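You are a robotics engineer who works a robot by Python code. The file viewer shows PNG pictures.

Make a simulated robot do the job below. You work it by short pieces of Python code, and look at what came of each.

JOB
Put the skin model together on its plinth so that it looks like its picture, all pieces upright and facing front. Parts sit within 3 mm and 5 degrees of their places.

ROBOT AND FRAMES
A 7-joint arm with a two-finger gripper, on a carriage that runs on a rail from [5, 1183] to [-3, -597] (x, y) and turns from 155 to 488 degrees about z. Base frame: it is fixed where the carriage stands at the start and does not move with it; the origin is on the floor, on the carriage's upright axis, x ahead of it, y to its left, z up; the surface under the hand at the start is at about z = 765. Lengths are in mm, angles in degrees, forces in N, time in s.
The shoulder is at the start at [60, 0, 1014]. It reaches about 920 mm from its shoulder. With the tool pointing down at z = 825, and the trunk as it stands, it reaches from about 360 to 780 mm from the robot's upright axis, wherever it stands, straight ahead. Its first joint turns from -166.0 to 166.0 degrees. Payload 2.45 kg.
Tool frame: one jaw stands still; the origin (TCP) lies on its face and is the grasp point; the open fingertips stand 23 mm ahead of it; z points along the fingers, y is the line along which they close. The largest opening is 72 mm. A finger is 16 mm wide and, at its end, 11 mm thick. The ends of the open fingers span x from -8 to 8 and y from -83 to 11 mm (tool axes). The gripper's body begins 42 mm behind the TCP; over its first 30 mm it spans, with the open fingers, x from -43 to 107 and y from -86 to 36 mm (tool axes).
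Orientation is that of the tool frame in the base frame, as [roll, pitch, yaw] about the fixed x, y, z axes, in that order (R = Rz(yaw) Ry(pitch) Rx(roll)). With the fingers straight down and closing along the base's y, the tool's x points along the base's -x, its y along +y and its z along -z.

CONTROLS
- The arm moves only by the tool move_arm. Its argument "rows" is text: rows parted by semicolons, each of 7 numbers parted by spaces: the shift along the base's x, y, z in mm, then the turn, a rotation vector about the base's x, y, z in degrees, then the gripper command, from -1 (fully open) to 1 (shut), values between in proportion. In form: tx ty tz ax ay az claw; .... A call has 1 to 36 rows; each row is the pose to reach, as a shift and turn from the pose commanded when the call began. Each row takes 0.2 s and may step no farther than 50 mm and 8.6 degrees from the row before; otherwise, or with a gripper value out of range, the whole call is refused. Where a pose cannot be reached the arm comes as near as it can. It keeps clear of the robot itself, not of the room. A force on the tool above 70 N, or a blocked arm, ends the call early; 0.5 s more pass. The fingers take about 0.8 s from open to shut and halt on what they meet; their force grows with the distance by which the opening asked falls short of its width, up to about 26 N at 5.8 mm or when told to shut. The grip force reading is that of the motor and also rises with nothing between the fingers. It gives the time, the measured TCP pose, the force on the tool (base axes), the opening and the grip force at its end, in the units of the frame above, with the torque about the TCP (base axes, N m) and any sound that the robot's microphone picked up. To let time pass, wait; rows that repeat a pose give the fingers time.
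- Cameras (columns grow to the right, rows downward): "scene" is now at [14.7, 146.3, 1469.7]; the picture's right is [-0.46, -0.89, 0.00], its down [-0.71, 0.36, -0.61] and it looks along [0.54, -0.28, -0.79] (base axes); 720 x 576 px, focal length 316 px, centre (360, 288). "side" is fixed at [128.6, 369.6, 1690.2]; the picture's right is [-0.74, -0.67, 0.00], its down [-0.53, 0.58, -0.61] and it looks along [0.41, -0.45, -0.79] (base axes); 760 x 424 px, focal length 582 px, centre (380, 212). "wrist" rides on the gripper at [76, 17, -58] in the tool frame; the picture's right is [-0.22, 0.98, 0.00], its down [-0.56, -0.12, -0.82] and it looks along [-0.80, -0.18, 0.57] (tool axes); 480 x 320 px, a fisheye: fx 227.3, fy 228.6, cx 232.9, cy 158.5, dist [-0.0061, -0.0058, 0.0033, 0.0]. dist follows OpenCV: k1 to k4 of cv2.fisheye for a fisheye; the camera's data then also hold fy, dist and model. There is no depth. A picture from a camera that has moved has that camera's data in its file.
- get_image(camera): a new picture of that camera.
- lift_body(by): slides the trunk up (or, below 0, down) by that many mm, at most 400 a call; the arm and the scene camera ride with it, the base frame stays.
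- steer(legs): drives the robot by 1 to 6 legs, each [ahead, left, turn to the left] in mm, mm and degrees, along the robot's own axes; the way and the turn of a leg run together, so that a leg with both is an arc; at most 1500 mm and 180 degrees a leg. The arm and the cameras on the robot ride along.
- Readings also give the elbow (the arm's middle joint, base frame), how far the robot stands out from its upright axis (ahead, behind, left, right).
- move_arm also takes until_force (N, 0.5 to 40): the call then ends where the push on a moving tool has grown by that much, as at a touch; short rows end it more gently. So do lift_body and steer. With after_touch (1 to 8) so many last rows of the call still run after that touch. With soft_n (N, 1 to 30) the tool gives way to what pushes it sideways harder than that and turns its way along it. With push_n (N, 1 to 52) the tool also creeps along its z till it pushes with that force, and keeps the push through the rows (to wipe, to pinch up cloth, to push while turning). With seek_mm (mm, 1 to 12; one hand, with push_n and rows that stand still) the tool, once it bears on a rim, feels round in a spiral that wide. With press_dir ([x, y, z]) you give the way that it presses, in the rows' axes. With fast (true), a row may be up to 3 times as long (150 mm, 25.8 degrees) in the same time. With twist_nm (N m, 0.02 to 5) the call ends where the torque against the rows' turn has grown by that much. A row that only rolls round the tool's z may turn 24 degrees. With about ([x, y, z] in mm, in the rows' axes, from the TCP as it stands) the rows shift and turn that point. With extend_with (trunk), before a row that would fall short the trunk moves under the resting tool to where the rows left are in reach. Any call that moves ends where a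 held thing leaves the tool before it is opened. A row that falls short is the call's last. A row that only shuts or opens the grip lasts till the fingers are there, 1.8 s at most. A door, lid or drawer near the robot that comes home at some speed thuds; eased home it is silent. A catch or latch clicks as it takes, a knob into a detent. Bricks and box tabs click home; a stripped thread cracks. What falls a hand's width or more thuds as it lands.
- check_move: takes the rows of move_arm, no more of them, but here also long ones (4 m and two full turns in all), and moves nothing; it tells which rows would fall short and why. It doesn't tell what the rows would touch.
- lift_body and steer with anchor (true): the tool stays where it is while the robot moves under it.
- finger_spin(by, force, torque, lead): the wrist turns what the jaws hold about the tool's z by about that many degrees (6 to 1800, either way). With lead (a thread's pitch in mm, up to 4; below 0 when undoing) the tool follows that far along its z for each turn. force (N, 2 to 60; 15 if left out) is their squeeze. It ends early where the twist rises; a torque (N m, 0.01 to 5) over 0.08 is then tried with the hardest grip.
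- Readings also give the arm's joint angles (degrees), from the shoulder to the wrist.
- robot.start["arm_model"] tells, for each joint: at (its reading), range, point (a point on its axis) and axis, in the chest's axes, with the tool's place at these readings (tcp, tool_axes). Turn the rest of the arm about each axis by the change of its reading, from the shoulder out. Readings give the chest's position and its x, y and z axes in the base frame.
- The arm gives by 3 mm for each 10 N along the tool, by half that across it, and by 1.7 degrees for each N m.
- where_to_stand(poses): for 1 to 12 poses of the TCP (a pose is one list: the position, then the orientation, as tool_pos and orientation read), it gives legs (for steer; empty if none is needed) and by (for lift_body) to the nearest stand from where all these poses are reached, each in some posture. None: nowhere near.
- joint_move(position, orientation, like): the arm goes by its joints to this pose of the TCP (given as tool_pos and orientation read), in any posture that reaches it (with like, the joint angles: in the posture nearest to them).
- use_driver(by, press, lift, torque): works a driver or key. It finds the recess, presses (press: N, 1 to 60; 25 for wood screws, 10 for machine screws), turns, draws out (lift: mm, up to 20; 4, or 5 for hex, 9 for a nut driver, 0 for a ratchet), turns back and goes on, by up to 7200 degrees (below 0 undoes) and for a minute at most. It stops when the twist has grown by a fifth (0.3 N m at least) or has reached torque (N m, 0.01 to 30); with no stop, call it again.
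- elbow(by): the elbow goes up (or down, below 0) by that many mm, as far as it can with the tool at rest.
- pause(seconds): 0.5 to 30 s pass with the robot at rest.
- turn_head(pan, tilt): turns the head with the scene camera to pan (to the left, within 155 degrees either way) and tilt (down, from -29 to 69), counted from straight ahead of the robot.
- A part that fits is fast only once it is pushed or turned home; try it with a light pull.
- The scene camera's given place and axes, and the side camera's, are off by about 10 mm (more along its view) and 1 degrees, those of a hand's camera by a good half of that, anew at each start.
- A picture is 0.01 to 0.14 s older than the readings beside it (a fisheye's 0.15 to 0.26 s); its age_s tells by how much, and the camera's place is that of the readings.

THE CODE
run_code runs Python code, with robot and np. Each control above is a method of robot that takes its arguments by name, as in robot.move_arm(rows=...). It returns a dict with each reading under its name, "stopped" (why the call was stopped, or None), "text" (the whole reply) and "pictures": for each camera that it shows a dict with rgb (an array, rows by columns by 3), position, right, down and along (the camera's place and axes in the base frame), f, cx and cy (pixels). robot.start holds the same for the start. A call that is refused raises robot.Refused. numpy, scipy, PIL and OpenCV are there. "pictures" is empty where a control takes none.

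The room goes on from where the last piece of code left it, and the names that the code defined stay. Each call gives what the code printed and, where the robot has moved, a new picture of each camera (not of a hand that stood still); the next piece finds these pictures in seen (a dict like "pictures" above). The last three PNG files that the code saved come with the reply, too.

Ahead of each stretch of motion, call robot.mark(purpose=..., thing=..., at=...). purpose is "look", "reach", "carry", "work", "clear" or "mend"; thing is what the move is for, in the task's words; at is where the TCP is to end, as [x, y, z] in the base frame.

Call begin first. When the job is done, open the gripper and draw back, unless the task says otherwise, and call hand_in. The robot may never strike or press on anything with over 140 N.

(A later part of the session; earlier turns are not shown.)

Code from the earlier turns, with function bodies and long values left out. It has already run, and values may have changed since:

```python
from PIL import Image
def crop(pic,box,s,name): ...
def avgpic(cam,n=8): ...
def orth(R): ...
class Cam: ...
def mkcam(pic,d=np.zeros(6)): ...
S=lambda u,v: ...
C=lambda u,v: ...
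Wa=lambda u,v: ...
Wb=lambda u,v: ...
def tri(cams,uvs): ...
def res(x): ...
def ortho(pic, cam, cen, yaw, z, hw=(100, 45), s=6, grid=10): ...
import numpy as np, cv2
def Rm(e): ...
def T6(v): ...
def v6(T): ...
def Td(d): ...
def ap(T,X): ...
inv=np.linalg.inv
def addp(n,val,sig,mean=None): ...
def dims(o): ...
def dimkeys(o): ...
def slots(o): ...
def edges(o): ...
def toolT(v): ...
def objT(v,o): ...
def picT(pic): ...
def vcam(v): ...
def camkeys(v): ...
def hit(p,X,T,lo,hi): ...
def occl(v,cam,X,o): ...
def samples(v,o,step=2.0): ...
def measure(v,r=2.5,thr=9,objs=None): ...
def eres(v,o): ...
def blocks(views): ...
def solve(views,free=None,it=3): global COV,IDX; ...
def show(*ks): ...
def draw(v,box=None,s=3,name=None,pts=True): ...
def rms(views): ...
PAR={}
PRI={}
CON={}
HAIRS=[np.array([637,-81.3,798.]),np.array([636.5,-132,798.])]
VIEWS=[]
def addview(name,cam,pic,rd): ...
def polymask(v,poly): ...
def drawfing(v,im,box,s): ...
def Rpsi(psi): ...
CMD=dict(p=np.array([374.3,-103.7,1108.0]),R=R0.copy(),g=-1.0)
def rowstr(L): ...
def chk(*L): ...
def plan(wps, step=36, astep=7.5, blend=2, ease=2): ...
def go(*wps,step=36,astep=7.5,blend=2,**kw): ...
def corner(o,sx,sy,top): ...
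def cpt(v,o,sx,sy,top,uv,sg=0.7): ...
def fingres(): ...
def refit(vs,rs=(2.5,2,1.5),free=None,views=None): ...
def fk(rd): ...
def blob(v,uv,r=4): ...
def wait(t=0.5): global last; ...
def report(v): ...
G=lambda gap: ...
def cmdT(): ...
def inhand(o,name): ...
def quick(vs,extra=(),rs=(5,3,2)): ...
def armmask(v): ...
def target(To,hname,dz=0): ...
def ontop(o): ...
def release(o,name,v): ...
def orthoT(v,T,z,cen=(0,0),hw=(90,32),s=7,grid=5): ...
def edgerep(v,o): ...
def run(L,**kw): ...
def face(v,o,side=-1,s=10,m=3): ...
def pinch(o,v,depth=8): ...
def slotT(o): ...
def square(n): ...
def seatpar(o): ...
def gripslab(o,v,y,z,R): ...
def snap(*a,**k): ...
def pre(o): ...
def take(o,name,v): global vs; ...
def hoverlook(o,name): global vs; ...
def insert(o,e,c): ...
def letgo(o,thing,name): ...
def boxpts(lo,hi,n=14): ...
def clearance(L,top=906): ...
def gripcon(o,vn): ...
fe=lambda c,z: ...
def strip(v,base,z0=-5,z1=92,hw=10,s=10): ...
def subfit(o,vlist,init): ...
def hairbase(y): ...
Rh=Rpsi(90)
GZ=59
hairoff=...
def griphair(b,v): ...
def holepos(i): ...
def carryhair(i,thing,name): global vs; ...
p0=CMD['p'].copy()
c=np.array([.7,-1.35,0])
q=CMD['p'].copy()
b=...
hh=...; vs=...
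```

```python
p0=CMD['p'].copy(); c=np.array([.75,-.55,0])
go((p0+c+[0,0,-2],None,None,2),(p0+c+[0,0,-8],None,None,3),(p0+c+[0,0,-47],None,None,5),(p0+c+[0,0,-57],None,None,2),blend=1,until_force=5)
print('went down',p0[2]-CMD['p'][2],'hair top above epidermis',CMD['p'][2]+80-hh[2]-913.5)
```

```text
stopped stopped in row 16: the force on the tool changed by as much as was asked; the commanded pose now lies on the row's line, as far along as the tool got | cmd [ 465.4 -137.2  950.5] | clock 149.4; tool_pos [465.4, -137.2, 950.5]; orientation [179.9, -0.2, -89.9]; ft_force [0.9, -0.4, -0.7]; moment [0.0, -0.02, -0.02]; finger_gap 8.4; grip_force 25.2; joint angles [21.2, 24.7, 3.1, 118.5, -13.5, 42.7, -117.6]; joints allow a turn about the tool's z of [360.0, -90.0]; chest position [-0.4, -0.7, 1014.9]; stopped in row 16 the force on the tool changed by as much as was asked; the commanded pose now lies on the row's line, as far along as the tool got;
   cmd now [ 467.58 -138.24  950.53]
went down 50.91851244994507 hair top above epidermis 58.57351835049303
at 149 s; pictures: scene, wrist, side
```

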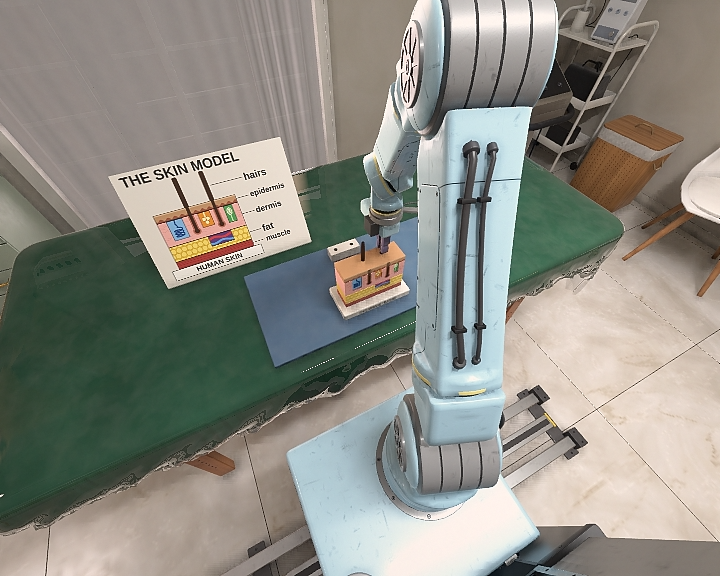

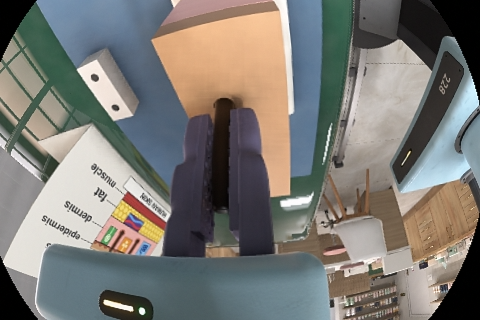

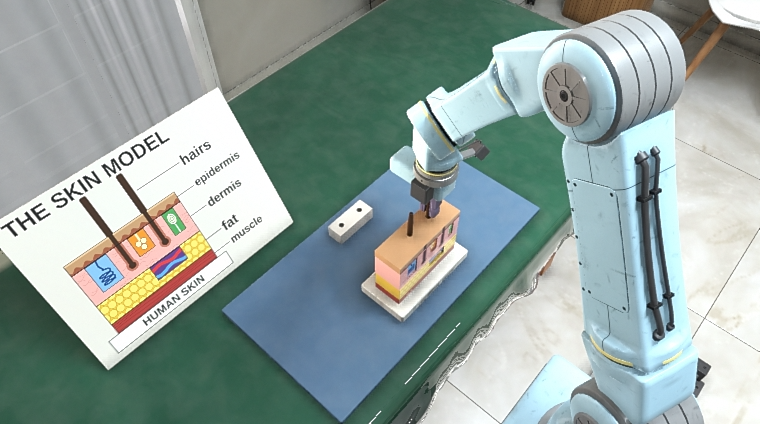

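```python
end=np.array([335,-265,1050.])
robot.mark(purpose='clear',thing='second hair',at=list(end))
q=CMD['p'].copy(); run([(q,Rh,G(16)),(q+[-2,0,0.5],Rh,G(20))])
HAIRS.append(np.r_[holepos(1)[0][:2],886])
if last['finger_gap']>14:
    go((CMD['p']+[-.5,0,68],None,G(24),22),(end,Rpsi(70),-1,30))
    wait(); vs=snap('v42',n=8); quick(vs,[],(3,2)); rms(vs); show('pl0','redF','fatF','dermF','epiF','H_red','H_fat','H_derm','H_epi')
    def front(v,x=-25.5,s=4):
        T=T6(np.r_[PAR['redF'][:3],0,0,0]); u=(np.arange(210*s)+.5)/s-105; z=180-(np.arange(205*s)+.5)/s; U,Z=np.meshgrid(u,z)
        uv=(vcam(v).proj(ap(T,np.c_[np.full(U.size,x),-U.ravel(),Z.ravel()]))-.5).astype(np.float32)
        return cv2.remap(v['pic']['rgb'],uv[:,0].reshape(U.shape),uv[:,1].reshape(U.shape),cv2.INTER_CUBIC)
    Image.fromarray(np.hstack([front(vs[0]),front(vs[2])])).save('a.png')
    ims=[]
    for i in (0,1):
        for v in vs:
            a=holepos(i)[0]; hairoff(v,a,[10,22,34,46]); im=strip(v,a,-8,72,10,10)[0]; im[20::100,::10]=(0,255,255); im[::10,100]=(0,255,255); ims.append(im)
    Image.fromarray(np.hstack(ims)).save('b.png'); draw(vs[1],(330,170,500,330),6,'c.png',pts=False)
```

```text
stopped None | cmd [ 465.58 -138.24  951.03] | clock 150.3; tool_pos [465.5, -137.9, 950.9]; orientation [-180.0, -0.2, -89.9]; ft_force [-0.3, 0.2, 0.2]; moment [0.02, 0.0, -0.01]; finger_gap 20.4; grip_force 0.1; joint angles [21.3, 24.5, 3.2, 118.7, -13.5, 42.8, -117.6]; joints allow a turn about the tool's z of [360.0, -90.0]; chest position [-0.6, -0.7, 1015.0];
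stopped None | cmd [ 335. -265. 1050.] | clock 153.1; tool_pos [334.1, -263.3, 1047.9]; orientation [-179.9, -0.1, -109.9]; ft_force [0.4, 0.1, 0.2]; moment [-0.03, 0.0, -0.01]; finger_gap 70.6; grip_force 0.0; joint angles [38.4, 9.9, -6.2, 120.1, -14.2, 58.2, -130.9]; joints allow a turn about the tool's z of [360.0, -40.0]; chest position [-0.3, -0.7, 1015.0];
   rest: clock 153.6; tool_pos [334.0, -263.2, 1047.8]; orientation [-179.9, -0.2, -109.9]; ft_force [-0.6, 0.6, -0.4]; mean force [0.08, -0.28, 0.08]; moment [0.02, -0.02, 0.01]; finger_gap 70.6; grip_force 0.0; joint angles [38.4, 9.9, -6.2, 120.2, -14.3, 58.2, -130.9]; chest position [-0.4, -0.7, 1015.0];
   snap tool [ 334.76 -263.56 1048.68 -179.89   -0.21 -109.92] cam-derived [ 335.29 -262.47 1048.25 -179.88   -0.21 -109.95]
v42_wrist wrist {'pl': (106, 0.3), 'hold': (62, 0.1), 'red': (67, 0.14), 'epi': (92, 0.27), 'derm': (78, 0.29), 'fat': (64, 0.24)}
v42_side side {'pl': (104, 0.2), 'hold': (85, 0.2), 'red': (68, 0.08), 'epi': (111, 0.12), 'derm': (107, 0.18), 'fat': (102, 0.13)}
v42_scene scene {'pl': (91, 0.29), 'hold': (49, 0.13), 'red': (37, 0.11), 'epi': (100, 0.12), 'derm': (75, 0.18), 'fat': (62, 0.13)}
pl0 [ 464.84 -103.88  778.18   -0.01   -0.01   -0.31] +- [0.13 0.16 0.19 0.04 0.05 0.08]
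redF [ 465.08 -103.82  799.78    0.08   -0.14    0.17] +- [0.12 0.12 0.17 0.04 0.11 0.05]
fatF [ 464.89 -103.86  815.69   -0.04    0.19    0.43] +- [0.12 0.12 0.17 0.04 0.09 0.05]
dermF [ 465.52 -103.56  847.62    0.05   -0.01    0.24] +- [0.14 0.16 0.17 0.05 0.07 0.09]
epiF [ 465.69 -103.47  897.64    0.07   -0.03    0.09] +- [0.14 0.15 0.16 0.06 0.09 0.08]
H_red [15.75] +- [0.06]
H_fat [31.75] +- [0.06]
H_derm [49.89] +- [0.06]
H_epi [15.83] +- [0.05]
   v42_wrist n [ 0.8  -0.59] z10: -0.75 (w 9.2) z22: -0.95 (w 9.6) z34: -0.70 (w 7.9) z46: -0.90 (w 7.5)
   v42_side n [-0.8 -0.6] z10: 0.30 (w 9.1) z22: 0.15 (w 8.8) z34: 0.60 (w 8.7) z46: 0.40 (w 7.1)
   v42_scene n [-0.45 -0.89] z10: 0.15 (w 9.2) z22: 0.10 (w 9.1) z34: -0.45 (w 10.0) z46: -0.85 (w 9.2)
   v42_wrist n [ 0.73 -0.68] z10: -0.30 (w 9.1) z22: -0.70 (w 10.1) z34: -0.70 (w 8.5) z46: -0.70 (w 6.9)
   v42_side n [-0.83 -0.56] z10: 0.45 (w 9.2) z22: 0.40 (w 8.7) z34: 0.50 (w 8.9) z46: 0.70 (w 7.5)
   v42_scene n [-0.53 -0.85] z10: 0.30 (w 9.3) z22: -0.25 (w 9.2) z34: -0.15 (w 9.0) z46: 0.05 (w 7.6)
at 154 s; pictures: scene, wrist, side, a.png, b.png, c.png
```

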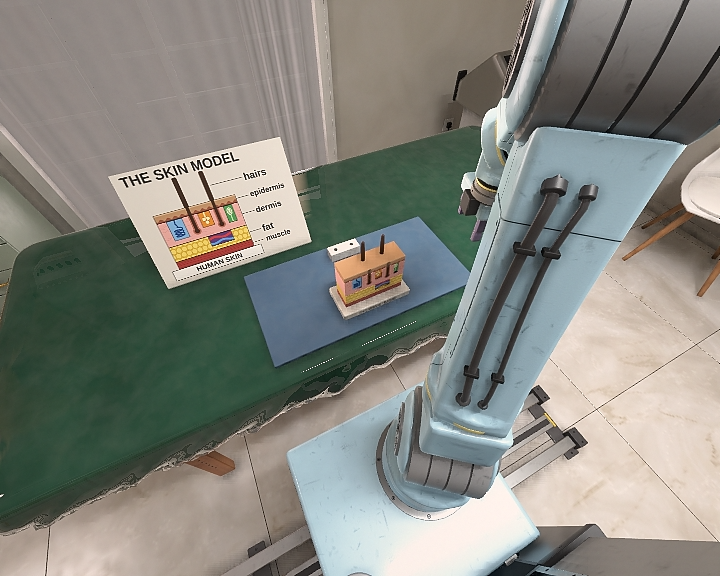

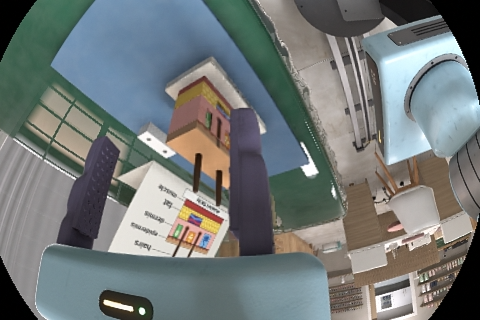

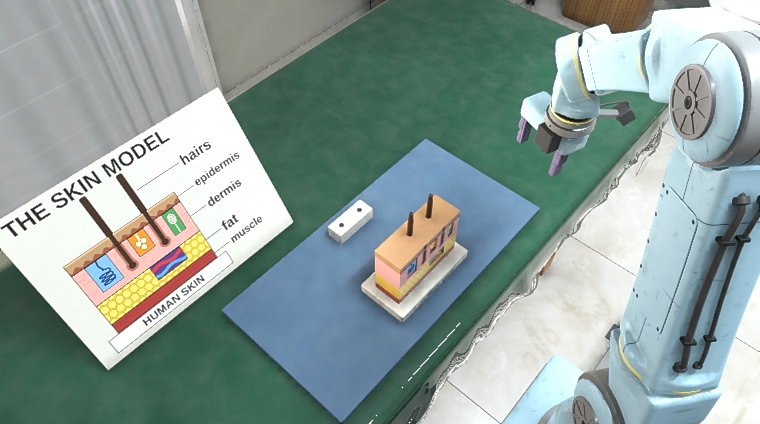

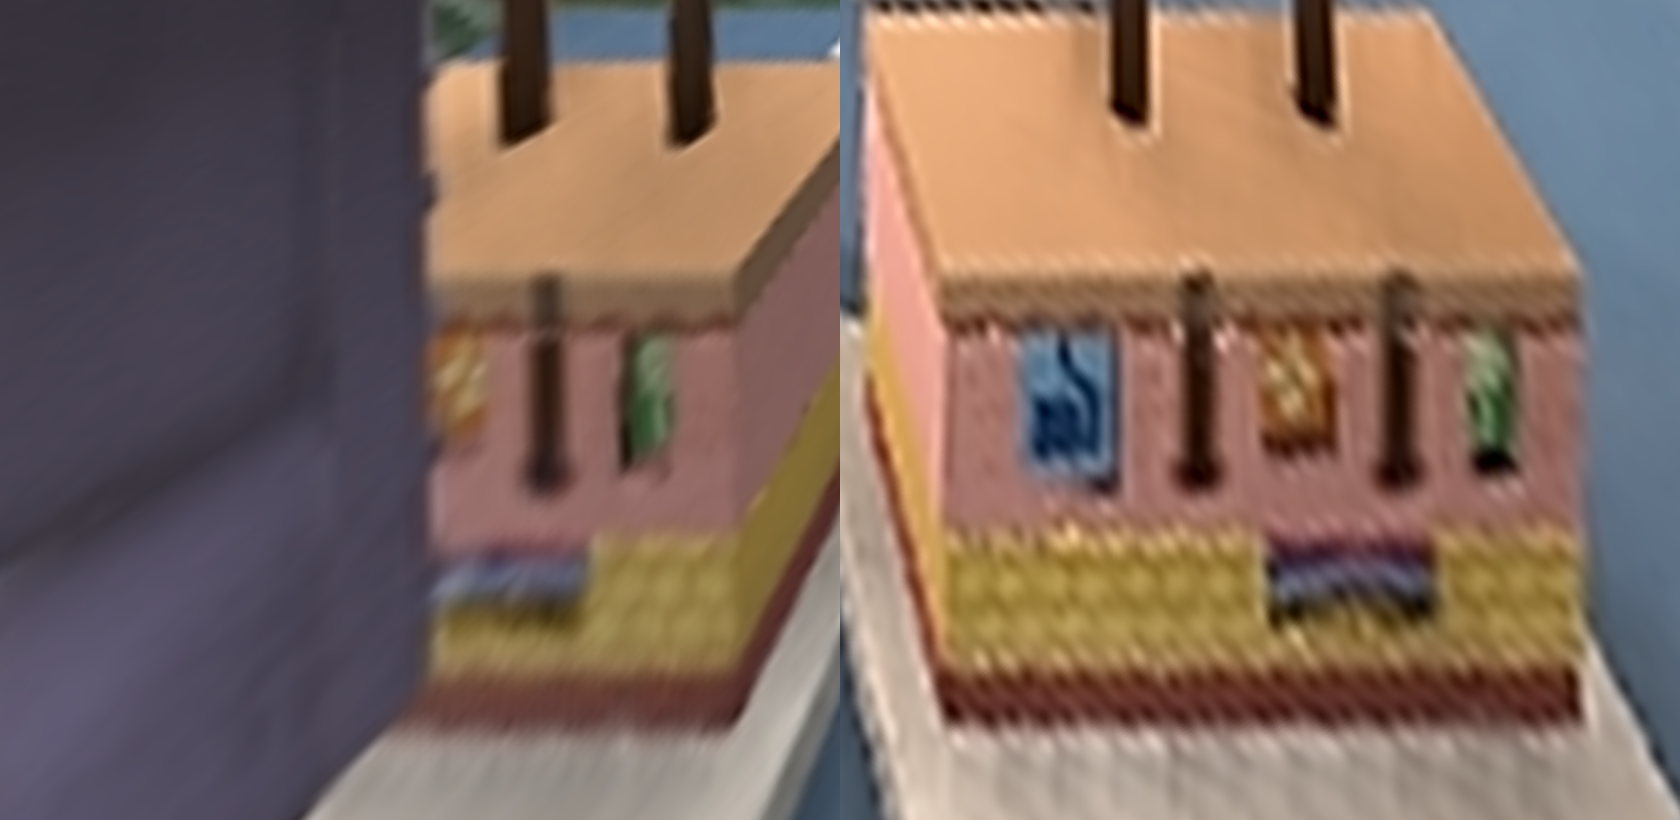

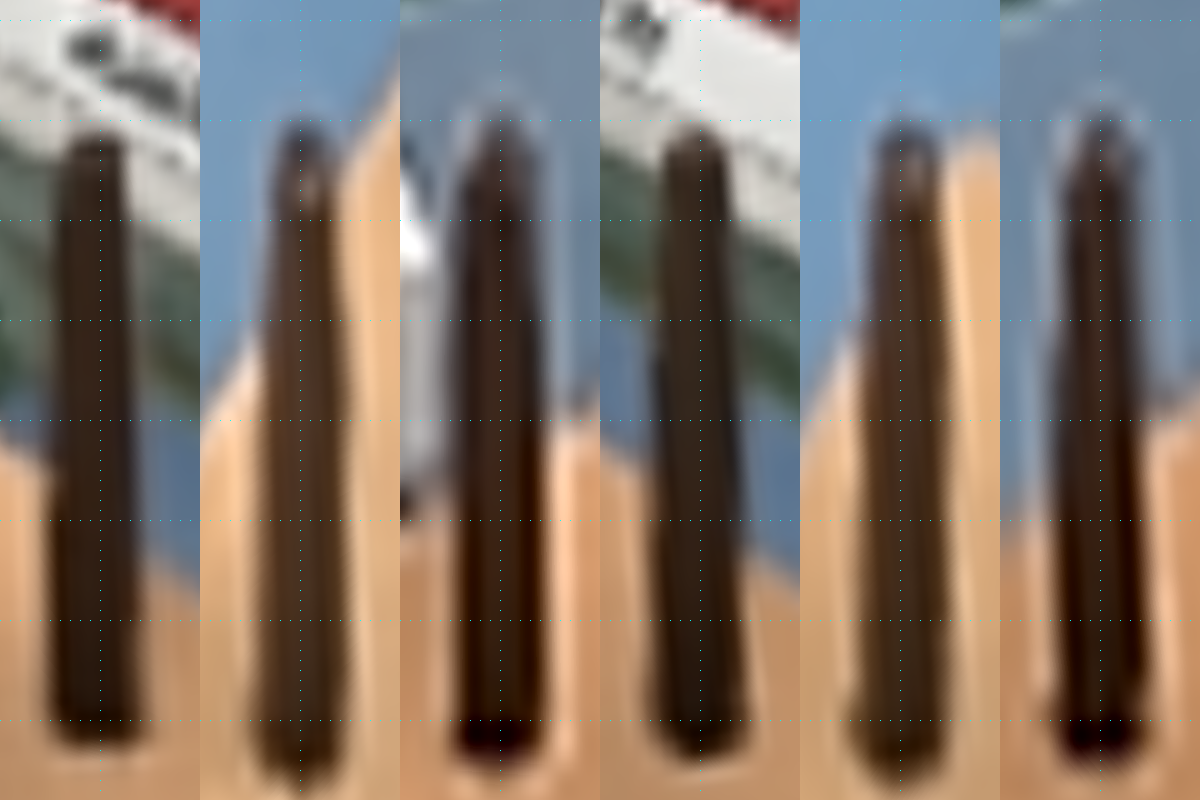

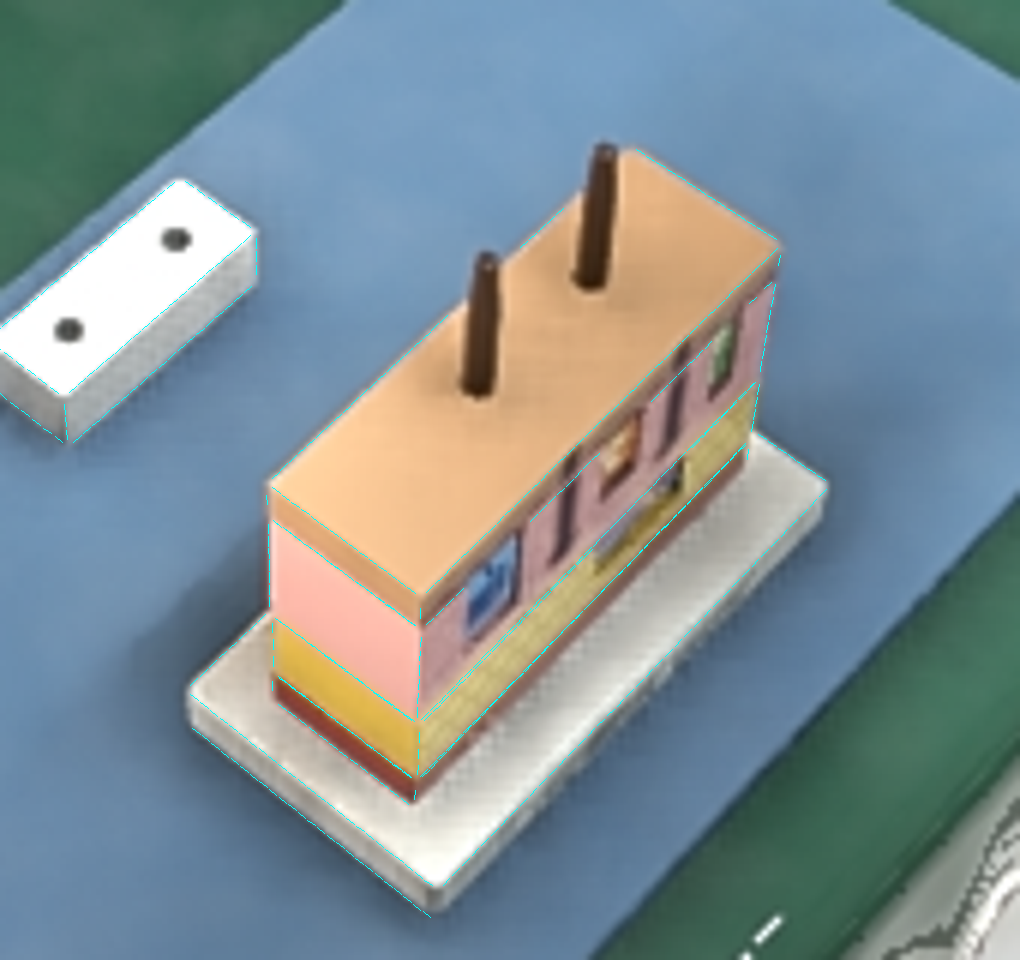

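Request:
hand_in()

```text
Handed in.
```

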